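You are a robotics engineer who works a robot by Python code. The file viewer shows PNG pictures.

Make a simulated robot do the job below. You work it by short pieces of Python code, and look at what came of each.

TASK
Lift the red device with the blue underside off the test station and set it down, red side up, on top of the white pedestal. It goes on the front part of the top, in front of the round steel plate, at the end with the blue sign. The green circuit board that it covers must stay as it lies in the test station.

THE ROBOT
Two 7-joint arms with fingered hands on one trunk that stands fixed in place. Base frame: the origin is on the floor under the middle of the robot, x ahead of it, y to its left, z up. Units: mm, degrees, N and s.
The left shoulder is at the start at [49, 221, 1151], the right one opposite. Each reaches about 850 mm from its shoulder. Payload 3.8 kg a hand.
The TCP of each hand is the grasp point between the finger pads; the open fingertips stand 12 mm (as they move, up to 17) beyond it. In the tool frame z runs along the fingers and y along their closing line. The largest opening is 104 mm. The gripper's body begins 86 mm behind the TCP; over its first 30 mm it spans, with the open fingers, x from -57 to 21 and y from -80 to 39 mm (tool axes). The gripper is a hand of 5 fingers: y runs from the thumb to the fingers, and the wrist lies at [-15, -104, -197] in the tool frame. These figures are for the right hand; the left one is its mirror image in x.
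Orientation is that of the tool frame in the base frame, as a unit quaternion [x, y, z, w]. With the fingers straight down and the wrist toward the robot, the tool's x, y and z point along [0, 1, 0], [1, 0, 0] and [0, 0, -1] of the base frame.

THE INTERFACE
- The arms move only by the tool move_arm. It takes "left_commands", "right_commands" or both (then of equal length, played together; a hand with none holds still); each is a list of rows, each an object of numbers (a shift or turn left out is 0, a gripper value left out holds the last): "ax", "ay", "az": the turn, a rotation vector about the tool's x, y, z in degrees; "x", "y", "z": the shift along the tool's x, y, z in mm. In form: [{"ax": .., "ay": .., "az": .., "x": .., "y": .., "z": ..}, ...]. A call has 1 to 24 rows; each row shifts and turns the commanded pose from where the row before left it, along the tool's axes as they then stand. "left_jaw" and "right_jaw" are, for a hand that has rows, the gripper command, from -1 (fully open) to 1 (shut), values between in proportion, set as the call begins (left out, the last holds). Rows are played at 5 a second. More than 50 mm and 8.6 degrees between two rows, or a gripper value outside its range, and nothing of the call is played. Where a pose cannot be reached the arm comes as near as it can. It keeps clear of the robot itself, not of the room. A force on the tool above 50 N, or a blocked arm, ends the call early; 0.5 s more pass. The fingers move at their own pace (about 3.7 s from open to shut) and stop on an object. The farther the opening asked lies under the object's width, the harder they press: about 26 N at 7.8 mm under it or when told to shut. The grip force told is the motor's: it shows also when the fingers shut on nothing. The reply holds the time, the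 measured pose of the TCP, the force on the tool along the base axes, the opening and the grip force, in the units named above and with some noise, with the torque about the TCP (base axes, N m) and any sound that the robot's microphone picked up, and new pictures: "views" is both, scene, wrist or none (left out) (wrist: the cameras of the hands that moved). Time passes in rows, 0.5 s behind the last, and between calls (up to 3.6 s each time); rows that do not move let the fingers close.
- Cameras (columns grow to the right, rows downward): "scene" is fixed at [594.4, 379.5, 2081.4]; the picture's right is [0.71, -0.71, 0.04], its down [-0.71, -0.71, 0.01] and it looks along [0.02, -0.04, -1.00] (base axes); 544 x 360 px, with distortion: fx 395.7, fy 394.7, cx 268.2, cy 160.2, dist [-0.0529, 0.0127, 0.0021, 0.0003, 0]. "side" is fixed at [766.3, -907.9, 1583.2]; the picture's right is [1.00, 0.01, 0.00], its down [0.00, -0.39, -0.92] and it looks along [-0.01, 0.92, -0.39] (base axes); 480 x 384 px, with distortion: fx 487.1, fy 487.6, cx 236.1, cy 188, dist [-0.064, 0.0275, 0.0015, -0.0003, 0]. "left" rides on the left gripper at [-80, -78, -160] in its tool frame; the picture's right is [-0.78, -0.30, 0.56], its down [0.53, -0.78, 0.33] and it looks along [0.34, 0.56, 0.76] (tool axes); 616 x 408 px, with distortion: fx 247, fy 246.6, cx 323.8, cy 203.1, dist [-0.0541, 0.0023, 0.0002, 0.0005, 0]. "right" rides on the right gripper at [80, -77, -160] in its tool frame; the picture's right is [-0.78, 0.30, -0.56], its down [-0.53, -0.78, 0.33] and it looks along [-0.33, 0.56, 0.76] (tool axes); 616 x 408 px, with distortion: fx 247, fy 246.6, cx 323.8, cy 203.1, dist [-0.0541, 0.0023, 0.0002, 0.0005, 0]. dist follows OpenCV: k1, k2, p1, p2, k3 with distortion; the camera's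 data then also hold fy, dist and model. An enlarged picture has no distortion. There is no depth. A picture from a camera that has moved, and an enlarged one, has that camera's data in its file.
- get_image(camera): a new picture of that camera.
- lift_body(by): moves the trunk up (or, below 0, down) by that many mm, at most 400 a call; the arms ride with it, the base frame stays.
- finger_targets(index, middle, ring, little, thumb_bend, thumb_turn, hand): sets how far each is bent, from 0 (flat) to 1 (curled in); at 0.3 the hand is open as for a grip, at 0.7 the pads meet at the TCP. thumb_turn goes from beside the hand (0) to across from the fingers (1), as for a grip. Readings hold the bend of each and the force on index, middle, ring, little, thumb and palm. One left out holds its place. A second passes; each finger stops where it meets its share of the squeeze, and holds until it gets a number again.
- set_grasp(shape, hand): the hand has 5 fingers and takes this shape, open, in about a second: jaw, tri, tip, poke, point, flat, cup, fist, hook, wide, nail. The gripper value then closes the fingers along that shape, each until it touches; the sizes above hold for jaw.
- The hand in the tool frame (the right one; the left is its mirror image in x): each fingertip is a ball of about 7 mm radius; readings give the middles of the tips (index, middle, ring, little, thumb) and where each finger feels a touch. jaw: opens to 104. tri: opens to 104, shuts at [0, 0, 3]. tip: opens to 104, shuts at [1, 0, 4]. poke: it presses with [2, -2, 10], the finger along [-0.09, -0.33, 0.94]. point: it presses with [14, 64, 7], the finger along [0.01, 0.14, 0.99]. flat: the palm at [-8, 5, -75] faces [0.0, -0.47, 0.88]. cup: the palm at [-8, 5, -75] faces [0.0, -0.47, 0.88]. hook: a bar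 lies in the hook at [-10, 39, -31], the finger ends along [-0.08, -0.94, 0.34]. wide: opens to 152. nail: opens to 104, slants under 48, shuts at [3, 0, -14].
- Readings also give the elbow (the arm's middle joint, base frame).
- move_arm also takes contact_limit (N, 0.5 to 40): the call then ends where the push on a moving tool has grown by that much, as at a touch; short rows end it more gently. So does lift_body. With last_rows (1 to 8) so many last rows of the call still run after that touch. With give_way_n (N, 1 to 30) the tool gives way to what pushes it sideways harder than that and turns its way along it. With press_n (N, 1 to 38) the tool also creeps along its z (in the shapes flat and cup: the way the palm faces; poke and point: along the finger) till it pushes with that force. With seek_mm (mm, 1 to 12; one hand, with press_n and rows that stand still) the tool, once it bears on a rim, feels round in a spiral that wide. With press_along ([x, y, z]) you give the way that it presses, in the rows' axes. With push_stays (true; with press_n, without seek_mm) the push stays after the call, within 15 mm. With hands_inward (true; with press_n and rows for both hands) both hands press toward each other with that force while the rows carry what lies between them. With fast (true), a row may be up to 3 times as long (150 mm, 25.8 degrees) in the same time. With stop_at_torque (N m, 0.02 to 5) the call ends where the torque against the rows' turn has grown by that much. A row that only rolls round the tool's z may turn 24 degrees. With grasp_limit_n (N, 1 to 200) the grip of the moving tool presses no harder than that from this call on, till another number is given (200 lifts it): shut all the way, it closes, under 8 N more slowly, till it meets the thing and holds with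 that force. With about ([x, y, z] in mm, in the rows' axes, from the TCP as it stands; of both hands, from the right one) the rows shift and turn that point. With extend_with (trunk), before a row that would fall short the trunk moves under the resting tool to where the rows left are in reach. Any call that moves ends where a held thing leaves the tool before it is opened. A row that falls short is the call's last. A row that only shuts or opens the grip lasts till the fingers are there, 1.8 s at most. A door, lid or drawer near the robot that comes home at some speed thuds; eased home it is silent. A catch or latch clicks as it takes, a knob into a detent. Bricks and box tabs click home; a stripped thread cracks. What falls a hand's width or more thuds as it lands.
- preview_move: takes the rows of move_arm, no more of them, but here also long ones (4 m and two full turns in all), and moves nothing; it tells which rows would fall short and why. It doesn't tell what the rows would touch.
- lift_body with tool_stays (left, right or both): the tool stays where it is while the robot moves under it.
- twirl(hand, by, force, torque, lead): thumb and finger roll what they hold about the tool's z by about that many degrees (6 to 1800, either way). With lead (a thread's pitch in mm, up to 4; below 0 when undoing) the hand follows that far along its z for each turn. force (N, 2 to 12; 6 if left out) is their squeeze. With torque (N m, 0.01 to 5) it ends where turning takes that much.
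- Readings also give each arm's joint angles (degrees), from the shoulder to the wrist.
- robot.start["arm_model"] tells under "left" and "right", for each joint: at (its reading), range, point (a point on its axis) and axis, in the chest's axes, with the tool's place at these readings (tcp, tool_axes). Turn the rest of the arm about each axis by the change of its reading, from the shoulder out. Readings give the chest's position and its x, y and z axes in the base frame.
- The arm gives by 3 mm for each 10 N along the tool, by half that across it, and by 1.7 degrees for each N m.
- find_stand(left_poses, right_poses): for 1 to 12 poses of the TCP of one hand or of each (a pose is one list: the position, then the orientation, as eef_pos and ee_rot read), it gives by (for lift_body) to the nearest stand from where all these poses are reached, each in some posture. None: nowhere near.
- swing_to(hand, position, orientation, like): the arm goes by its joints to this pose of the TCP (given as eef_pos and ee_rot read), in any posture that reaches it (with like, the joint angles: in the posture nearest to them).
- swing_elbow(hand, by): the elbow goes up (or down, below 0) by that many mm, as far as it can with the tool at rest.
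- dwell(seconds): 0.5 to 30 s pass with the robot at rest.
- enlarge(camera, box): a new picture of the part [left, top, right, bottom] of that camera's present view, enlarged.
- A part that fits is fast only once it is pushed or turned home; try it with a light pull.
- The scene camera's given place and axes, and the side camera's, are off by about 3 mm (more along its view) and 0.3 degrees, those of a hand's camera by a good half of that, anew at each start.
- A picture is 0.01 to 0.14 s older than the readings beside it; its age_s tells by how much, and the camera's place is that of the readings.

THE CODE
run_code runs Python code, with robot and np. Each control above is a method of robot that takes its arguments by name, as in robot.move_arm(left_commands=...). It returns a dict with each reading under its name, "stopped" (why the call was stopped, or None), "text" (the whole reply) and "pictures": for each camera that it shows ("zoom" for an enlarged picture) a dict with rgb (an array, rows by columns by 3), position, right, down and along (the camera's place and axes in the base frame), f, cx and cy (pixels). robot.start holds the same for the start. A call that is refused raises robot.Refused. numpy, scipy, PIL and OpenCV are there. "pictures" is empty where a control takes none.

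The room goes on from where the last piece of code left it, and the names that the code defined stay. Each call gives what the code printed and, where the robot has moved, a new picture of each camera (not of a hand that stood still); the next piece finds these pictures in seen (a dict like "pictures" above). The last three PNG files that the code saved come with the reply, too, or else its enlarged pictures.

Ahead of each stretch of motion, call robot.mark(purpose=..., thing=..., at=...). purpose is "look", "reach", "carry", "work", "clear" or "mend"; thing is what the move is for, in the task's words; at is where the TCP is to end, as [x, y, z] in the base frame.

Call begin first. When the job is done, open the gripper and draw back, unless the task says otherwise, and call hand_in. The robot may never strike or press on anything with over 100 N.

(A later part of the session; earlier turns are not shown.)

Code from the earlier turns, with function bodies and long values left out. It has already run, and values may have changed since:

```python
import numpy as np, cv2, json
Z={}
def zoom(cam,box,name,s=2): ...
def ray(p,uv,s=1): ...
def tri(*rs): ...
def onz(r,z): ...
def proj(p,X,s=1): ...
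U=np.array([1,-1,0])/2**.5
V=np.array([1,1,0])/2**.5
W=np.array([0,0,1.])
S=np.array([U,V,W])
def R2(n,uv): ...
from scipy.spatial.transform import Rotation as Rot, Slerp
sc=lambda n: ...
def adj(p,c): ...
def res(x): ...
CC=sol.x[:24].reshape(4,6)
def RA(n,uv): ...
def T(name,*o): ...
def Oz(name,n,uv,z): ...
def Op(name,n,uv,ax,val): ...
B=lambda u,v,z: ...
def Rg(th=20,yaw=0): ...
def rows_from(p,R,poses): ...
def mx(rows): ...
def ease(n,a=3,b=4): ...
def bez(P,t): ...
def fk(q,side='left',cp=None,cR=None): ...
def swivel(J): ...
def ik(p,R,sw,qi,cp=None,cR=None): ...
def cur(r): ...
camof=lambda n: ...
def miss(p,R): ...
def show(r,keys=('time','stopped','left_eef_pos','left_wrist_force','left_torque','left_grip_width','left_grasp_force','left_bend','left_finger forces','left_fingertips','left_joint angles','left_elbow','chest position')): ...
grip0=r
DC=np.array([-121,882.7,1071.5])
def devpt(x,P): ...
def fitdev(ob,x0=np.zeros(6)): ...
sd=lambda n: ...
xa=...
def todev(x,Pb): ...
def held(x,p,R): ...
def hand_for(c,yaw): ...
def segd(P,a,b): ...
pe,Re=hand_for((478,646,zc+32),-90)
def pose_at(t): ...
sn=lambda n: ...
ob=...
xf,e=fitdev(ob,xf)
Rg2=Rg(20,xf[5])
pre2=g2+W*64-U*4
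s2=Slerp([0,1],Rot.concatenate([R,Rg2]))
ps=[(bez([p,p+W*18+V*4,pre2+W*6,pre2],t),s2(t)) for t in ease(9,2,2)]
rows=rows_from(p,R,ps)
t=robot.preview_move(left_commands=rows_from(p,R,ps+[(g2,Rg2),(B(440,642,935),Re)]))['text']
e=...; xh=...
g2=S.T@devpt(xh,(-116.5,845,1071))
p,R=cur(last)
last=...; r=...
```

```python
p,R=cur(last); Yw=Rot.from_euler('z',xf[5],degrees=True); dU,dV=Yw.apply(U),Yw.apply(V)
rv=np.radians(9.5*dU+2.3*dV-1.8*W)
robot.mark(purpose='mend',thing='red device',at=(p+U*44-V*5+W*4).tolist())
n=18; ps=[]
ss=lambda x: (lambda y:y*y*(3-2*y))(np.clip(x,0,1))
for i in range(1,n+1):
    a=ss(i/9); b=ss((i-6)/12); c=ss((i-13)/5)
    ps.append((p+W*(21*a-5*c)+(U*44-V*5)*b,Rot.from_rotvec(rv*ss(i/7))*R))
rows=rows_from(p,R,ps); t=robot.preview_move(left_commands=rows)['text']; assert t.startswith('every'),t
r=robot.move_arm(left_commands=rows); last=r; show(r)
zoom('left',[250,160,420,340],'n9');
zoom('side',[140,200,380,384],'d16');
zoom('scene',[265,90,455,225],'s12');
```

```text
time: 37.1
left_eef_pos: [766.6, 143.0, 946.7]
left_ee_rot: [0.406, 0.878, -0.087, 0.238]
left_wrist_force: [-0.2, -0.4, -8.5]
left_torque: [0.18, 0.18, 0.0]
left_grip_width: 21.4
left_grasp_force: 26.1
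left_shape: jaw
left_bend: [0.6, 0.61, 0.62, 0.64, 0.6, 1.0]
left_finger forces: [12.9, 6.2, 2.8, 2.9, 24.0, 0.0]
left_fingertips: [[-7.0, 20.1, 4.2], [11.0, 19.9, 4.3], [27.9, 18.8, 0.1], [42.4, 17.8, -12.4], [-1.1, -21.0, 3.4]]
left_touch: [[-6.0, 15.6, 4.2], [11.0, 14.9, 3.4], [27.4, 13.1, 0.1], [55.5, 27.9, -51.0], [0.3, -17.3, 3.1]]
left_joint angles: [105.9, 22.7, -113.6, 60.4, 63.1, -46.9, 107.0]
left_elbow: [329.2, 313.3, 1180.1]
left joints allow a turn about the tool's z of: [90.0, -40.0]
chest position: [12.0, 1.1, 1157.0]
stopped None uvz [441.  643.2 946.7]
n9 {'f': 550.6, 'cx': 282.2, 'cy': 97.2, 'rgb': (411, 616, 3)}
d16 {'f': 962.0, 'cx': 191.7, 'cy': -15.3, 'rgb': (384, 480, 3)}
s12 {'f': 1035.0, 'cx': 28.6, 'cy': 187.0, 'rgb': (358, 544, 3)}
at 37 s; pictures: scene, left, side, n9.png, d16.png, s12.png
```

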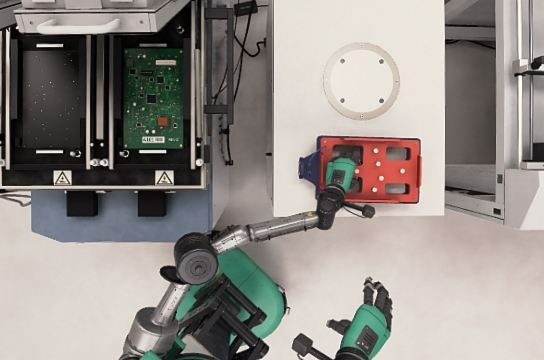

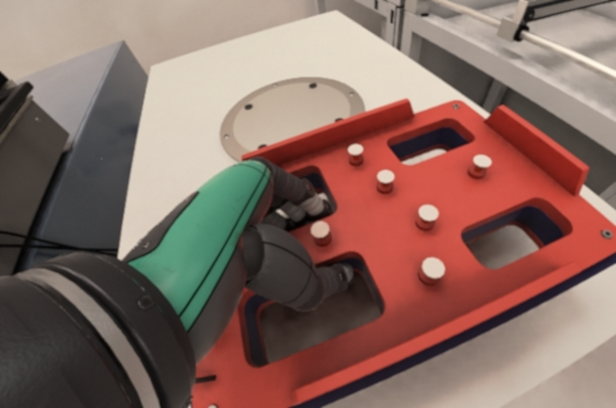

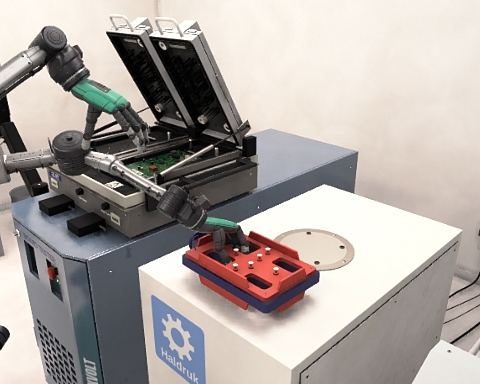

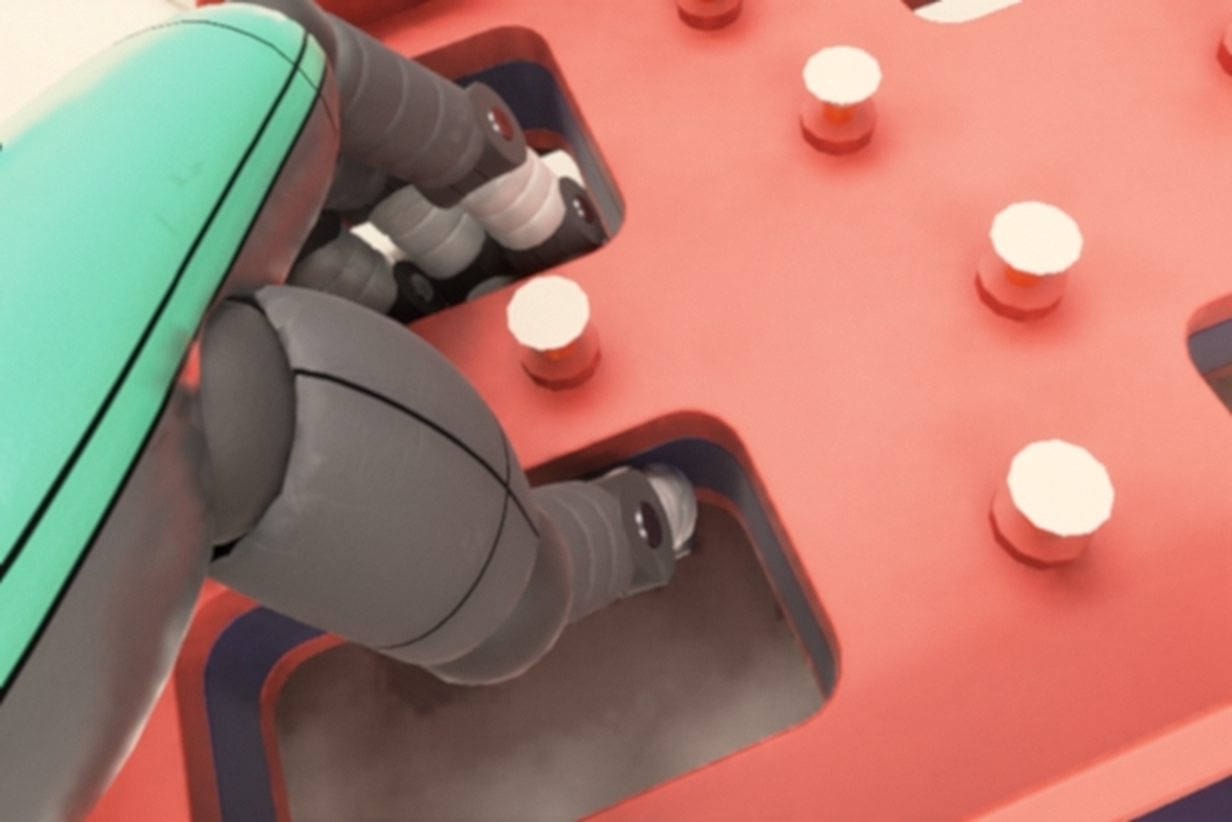

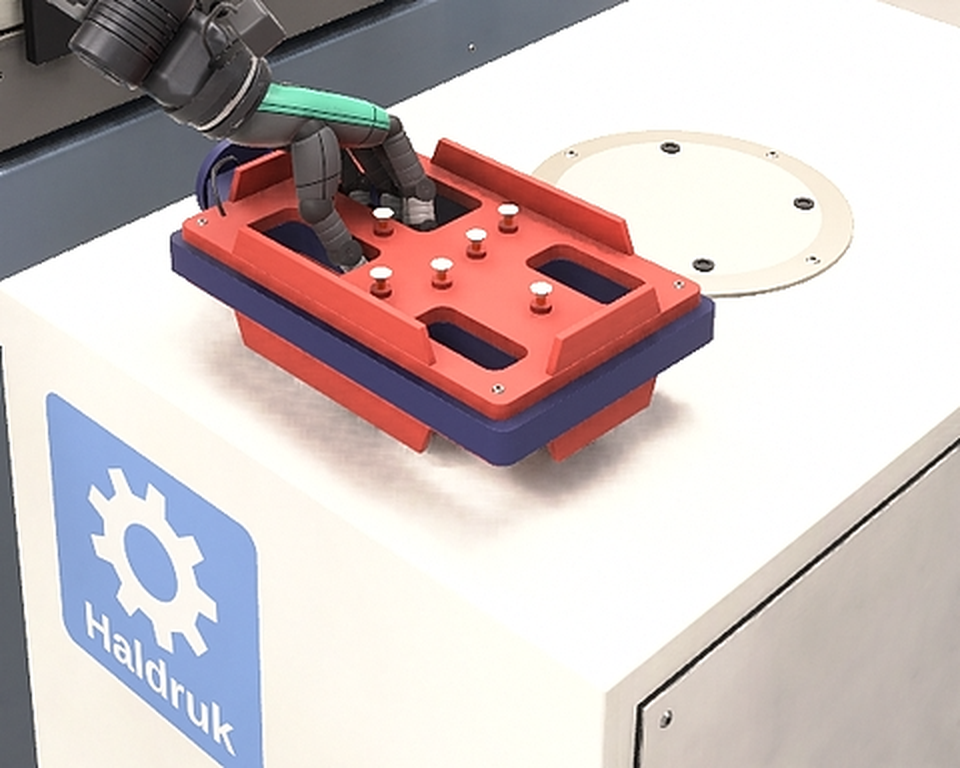

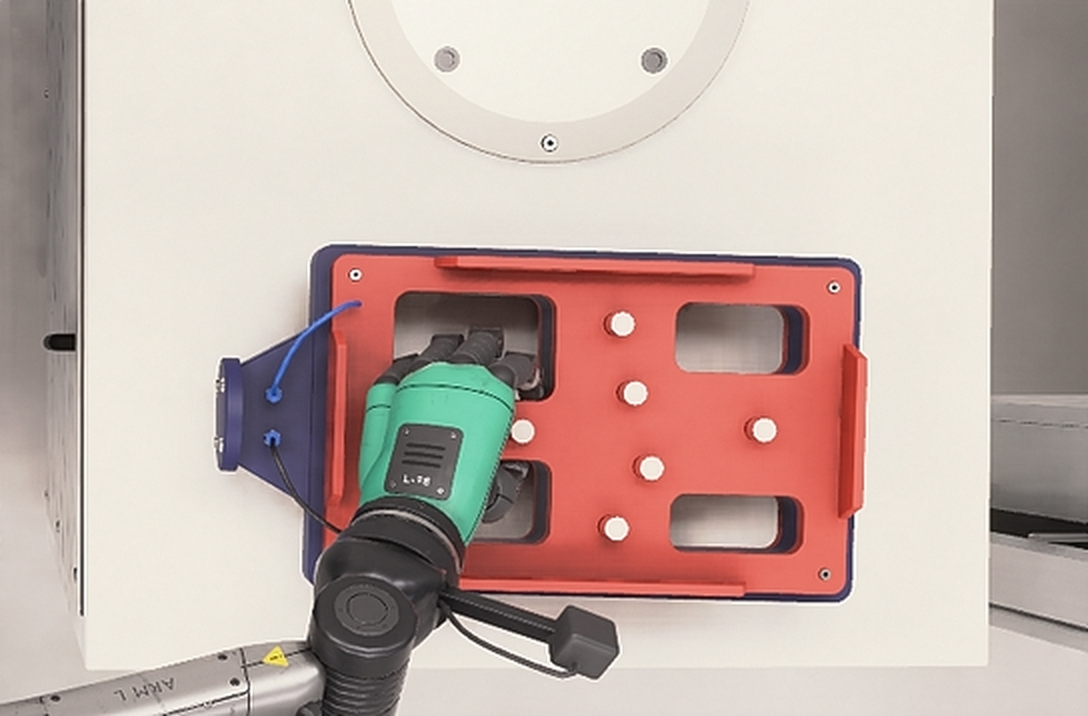

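```python
ob=[(adj(Z['s12'],CC[0]),2,k,uv) for k,uv in dict(sNL=(355,274),sFL=(834,287),sFR=(824,574),cL=(622,323),cMR=(651,468),cR=(616,528),cF=(763,429)).items()]+[(sd('d16'),2,k,uv) for k,uv in dict(sNR=(202,221),sFR=(498,388),sFL=(679,284),cF=(541,289),cR=(380,274),cL=(508,210)).items()]
xg,e=fitdev(ob,xf); up=Rot.from_rotvec(np.radians(xg[3:])).apply(W); print(DC+xg[:3],e,np.degrees(up[:2]))
h=xg[2]-xf[2]
p,R=cur(last)
robot.mark(purpose='carry',thing='red device',at=(p-W*(h+2)).tolist())
lev=np.cross(S.T@up,W)+np.radians(-1.5)*dU
n=10
ps=[(p-W*(h+5)*i/n,Rot.from_rotvec(lev*min(1,i/8))*R) for i in range(1,n+1)]
r=robot.move_arm(left_commands=rows_from(p,R,ps),contact_limit=9); last=r; show(r)
zoom('side',[140,200,380,384],'d17');
```

```text
[477.3 644.4 948.5] 1.4375990586676721 [-1.3  0.1]
time: 39.9
left_eef_pos: [764.4, 143.3, 932.3]
left_ee_rot: [0.408, 0.883, -0.079, 0.219]
left_wrist_force: [1.1, -0.7, -4.5]
left_torque: [0.14, 0.17, 0.0]
left_grip_width: 21.4
left_grasp_force: 26.5
left_shape: jaw
left_bend: [0.6, 0.61, 0.61, 0.63, 0.59, 1.0]
left_finger forces: [13.7, 6.5, 3.5, 2.8, 25.5, 0.0]
left_fingertips: [[-7.0, 20.1, 4.2], [11.0, 19.9, 4.3], [27.9, 18.8, 0.1], [43.1, 17.8, -11.7], [-0.2, -20.9, 3.0]]
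left_touch: [[-5.5, 16.2, 4.2], [11.0, 14.8, 3.1], [27.9, 13.9, -0.1], [42.5, 12.6, -11.9], [0.6, -17.6, 3.3]]
left_joint angles: [104.5, 21.3, -113.5, 58.2, 63.4, -48.0, 105.0]
left_elbow: [331.3, 302.5, 1173.0]
left joints allow a turn about the tool's z of: [40.0, -30.0]
chest position: [11.5, 1.0, 1156.9]
stopped in row 10 (left hand): the force on the tool changed by as much as was asked; the commanded pose now lies on the row's line, as far along as the tool got
stopped stopped in row 10 (left hand): the force on the tool changed by as much as was asked; the commanded pose now lies on the row's line, as far along as the tool got uvz [439.2 641.8 932.3]
d17 {'f': 962.0, 'cx': 191.7, 'cy': -15.3, 'rgb': (384, 480, 3)}
at 40 s; pictures: scene, left, side, d17.png
```

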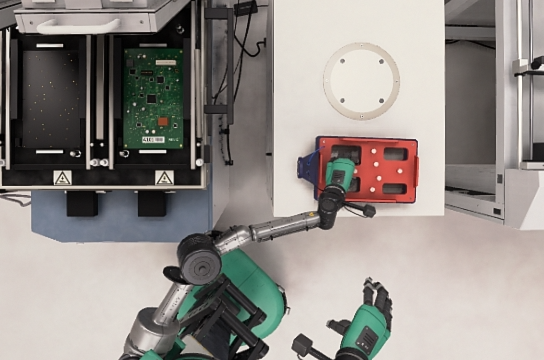

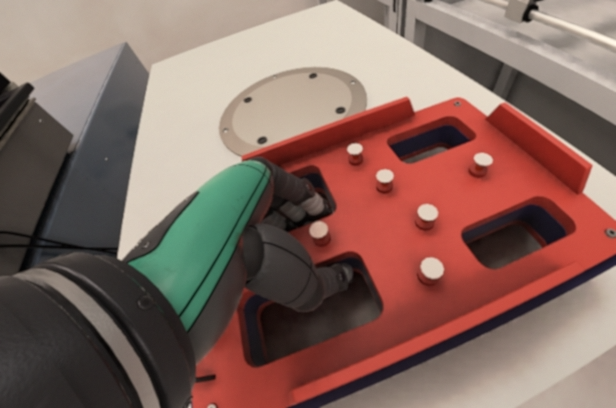

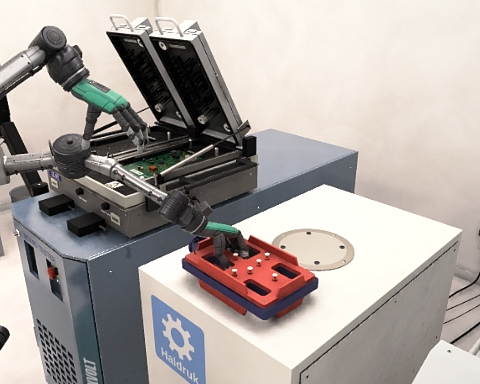

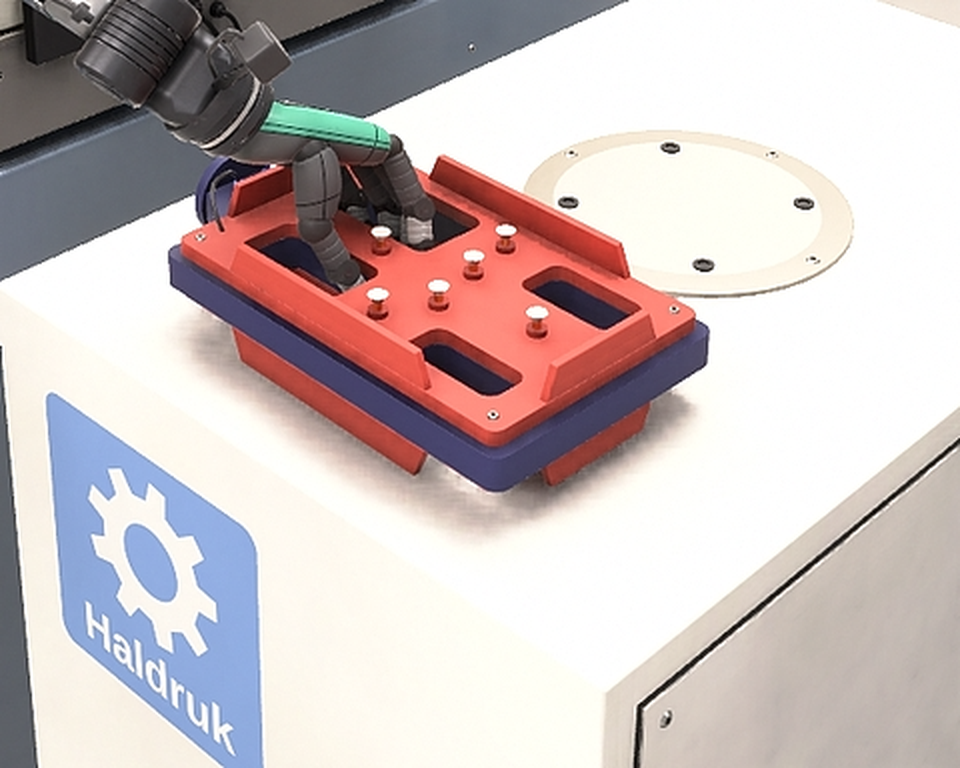

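```python
p,R=cur(last); end=p+W*130-U*25
robot.mark(purpose='clear',thing='red device',at=end.tolist())
ps=[(p-W*1.0,R),(p-W*1.0,R)]+[(p-W*1.0,Rot.from_rotvec(np.radians(-a)*dU)*R) for a in (1,2,3)]
r=robot.move_arm(left_commands=rows_from(p,R,ps),left_jaw=1-2*50/104); last=r; show(r)
assert r['left_grip_width']>42 and max(r['left_finger forces'])<1.0
p,R=cur(last)
ps=[(bez([p,p+W*70-U*5,end],t),R) for t in ease(9,3,2)]
rows=rows_from(p,R,ps); t=robot.preview_move(left_commands=rows)['text']; assert t.startswith('every'),t
r=robot.move_arm(left_commands=rows); last=r; show(r)
zoom('side',[140,200,380,384],'d18');
zoom('scene',[265,90,455,225],'s13');
zoom('scene',[100,100,190,160],'s14');
```

```text
time: 42.0
left_eef_pos: [766.4, 143.6, 931.1]
left_ee_rot: [0.41, 0.888, -0.068, 0.196]
left_wrist_force: [-0.4, -0.3, 0.3]
left_torque: [-0.01, 0.0, 0.02]
left_grip_width: 50.2
left_grasp_force: 0.2
left_shape: jaw
left_bend: [0.51, 0.51, 0.51, 0.51, 0.5, 1.0]
left_finger forces: [0.3, 0.0, 0.1, 0.0, 0.0, 0.0]
left_fingertips: [[-6.1, 32.4, 4.0], [10.9, 32.0, 4.0], [27.1, 32.2, 0.4], [41.9, 35.7, -11.8], [0.1, -33.3, 3.1]]
left_touch: [[-9.8, 33.0, 10.2], -, -, -, -]
left_joint angles: [103.8, 18.7, -112.9, 54.1, 65.7, -50.1, 100.7]
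left_elbow: [333.7, 288.7, 1168.6]
left joints allow a turn about the tool's z of: [40.0, -30.0]
chest position: [10.1, -0.4, 1156.6]
stopped None uvz [440.4 643.5 931.1]
time: 44.2
left_eef_pos: [748.1, 163.8, 1063.6]
left_ee_rot: [0.409, 0.889, -0.068, 0.196]
left_wrist_force: [0.0, 0.5, 0.1]
left_torque: [0.04, 0.01, -0.03]
left_grip_width: 50.2
left_grasp_force: 0.0
left_shape: jaw
left_bend: [0.51, 0.51, 0.51, 0.51, 0.5, 1.0]
left_finger forces: [0.0, 0.0, 0.0, 0.0, 0.1, 0.1]
left_fingertips: [[-6.1, 32.4, 4.0], [10.9, 32.0, 4.0], [27.1, 32.2, 0.4], [41.9, 35.7, -11.8], [0.1, -33.3, 3.1]]
left_joint angles: [115.9, 25.5, -107.5, 62.2, 72.0, -61.2, 92.6]
left_elbow: [315.2, 323.7, 1228.2]
left joints allow a turn about the tool's z of: [100.0, -40.0]
chest position: [10.0, -0.4, 1156.8]
stopped None uvz [ 413.2  644.8 1063.6]
d18 {'f': 962.0, 'cx': 191.7, 'cy': -15.3, 'rgb': (384, 480, 3)}
s13 {'f': 1035.0, 'cx': 28.6, 'cy': 187.0, 'rgb': (358, 544, 3)}
s14 {'f': 2327.6, 'cx': 1002.9, 'cy': 360.0, 'rgb': (358, 544, 3)}
at 44 s; pictures: scene, left, side, d18.png, s13.png, s14.png
```

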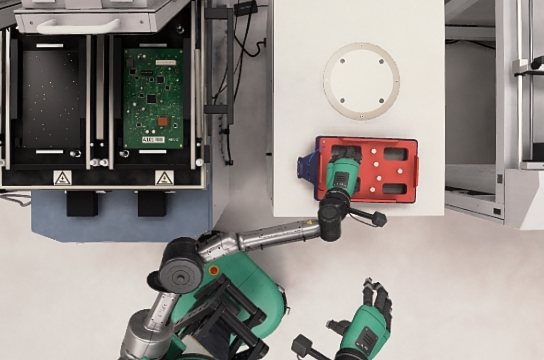

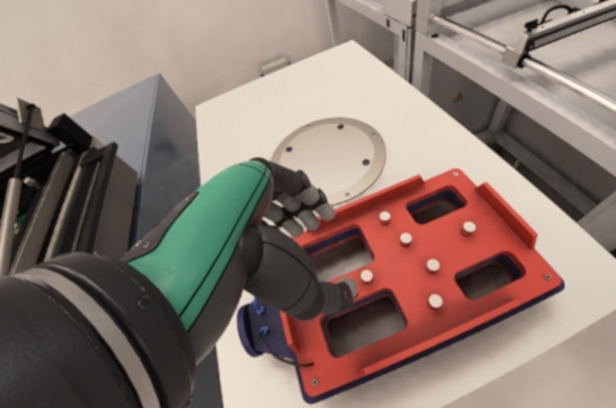

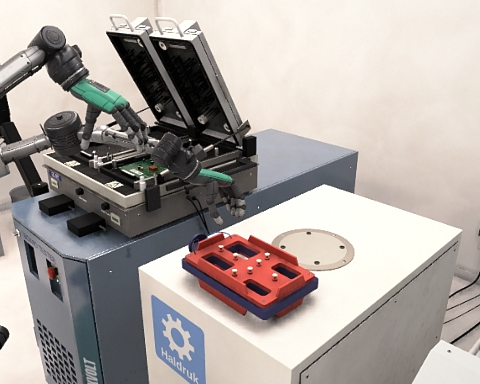

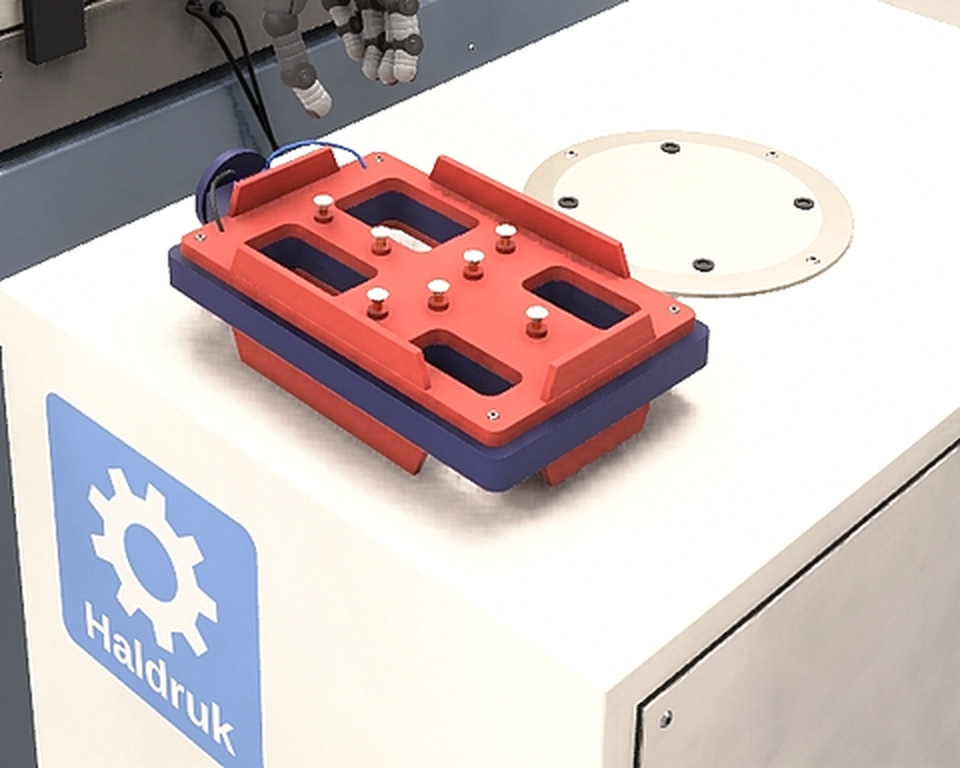

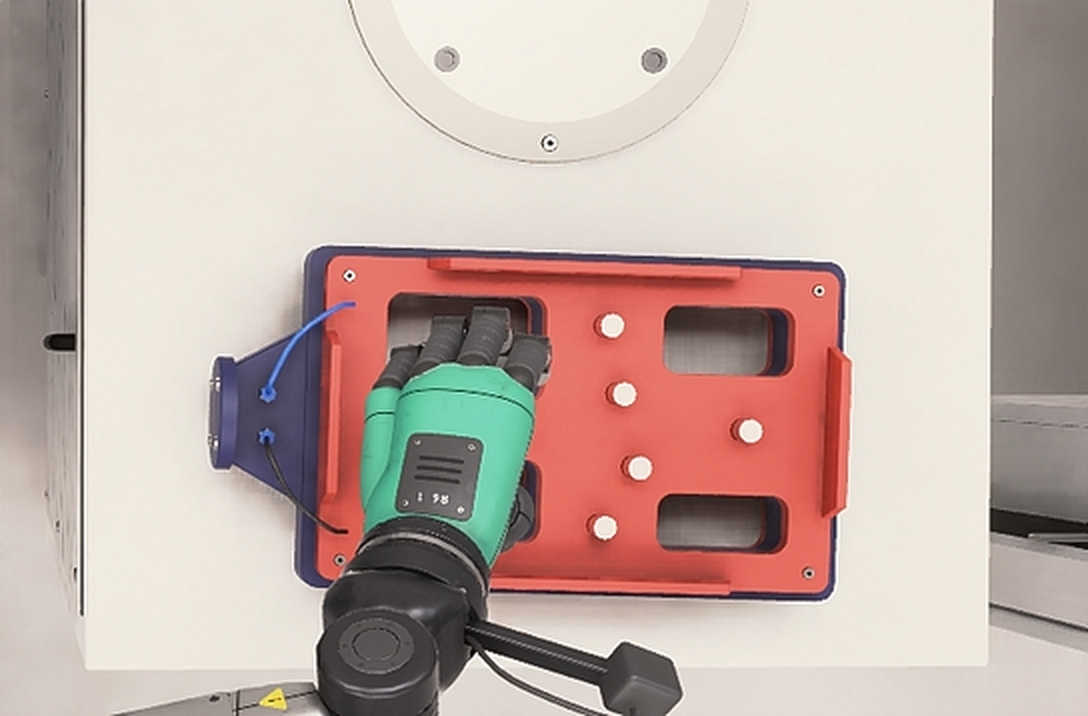

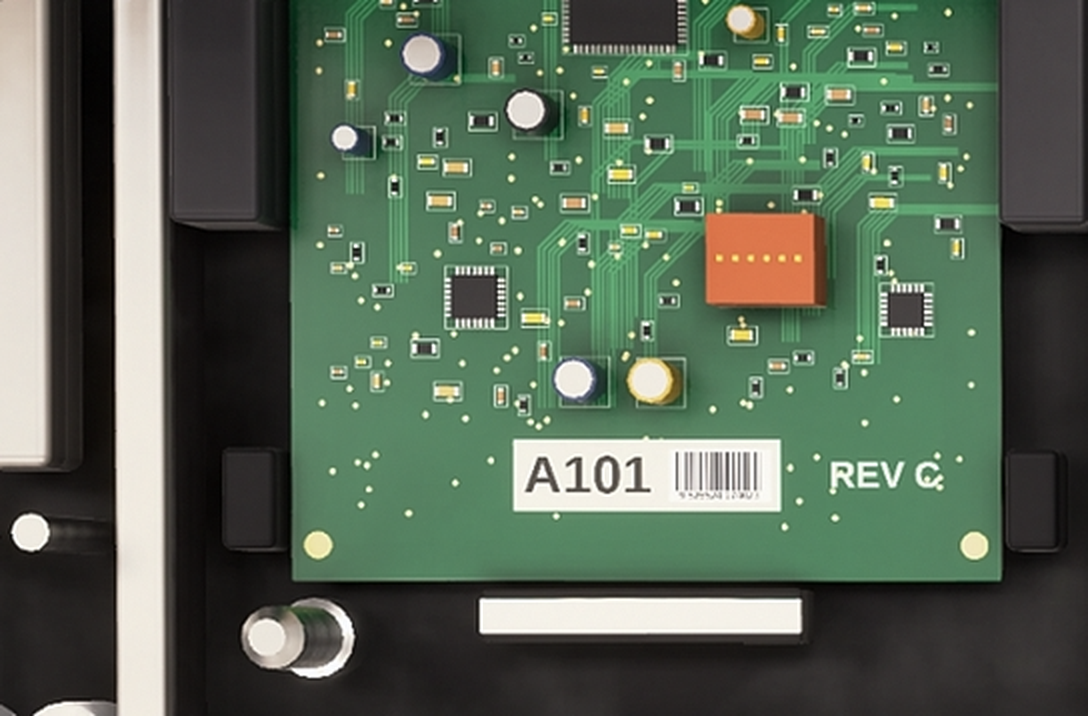

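Request:
hand_in()

```text
Handed in.
```

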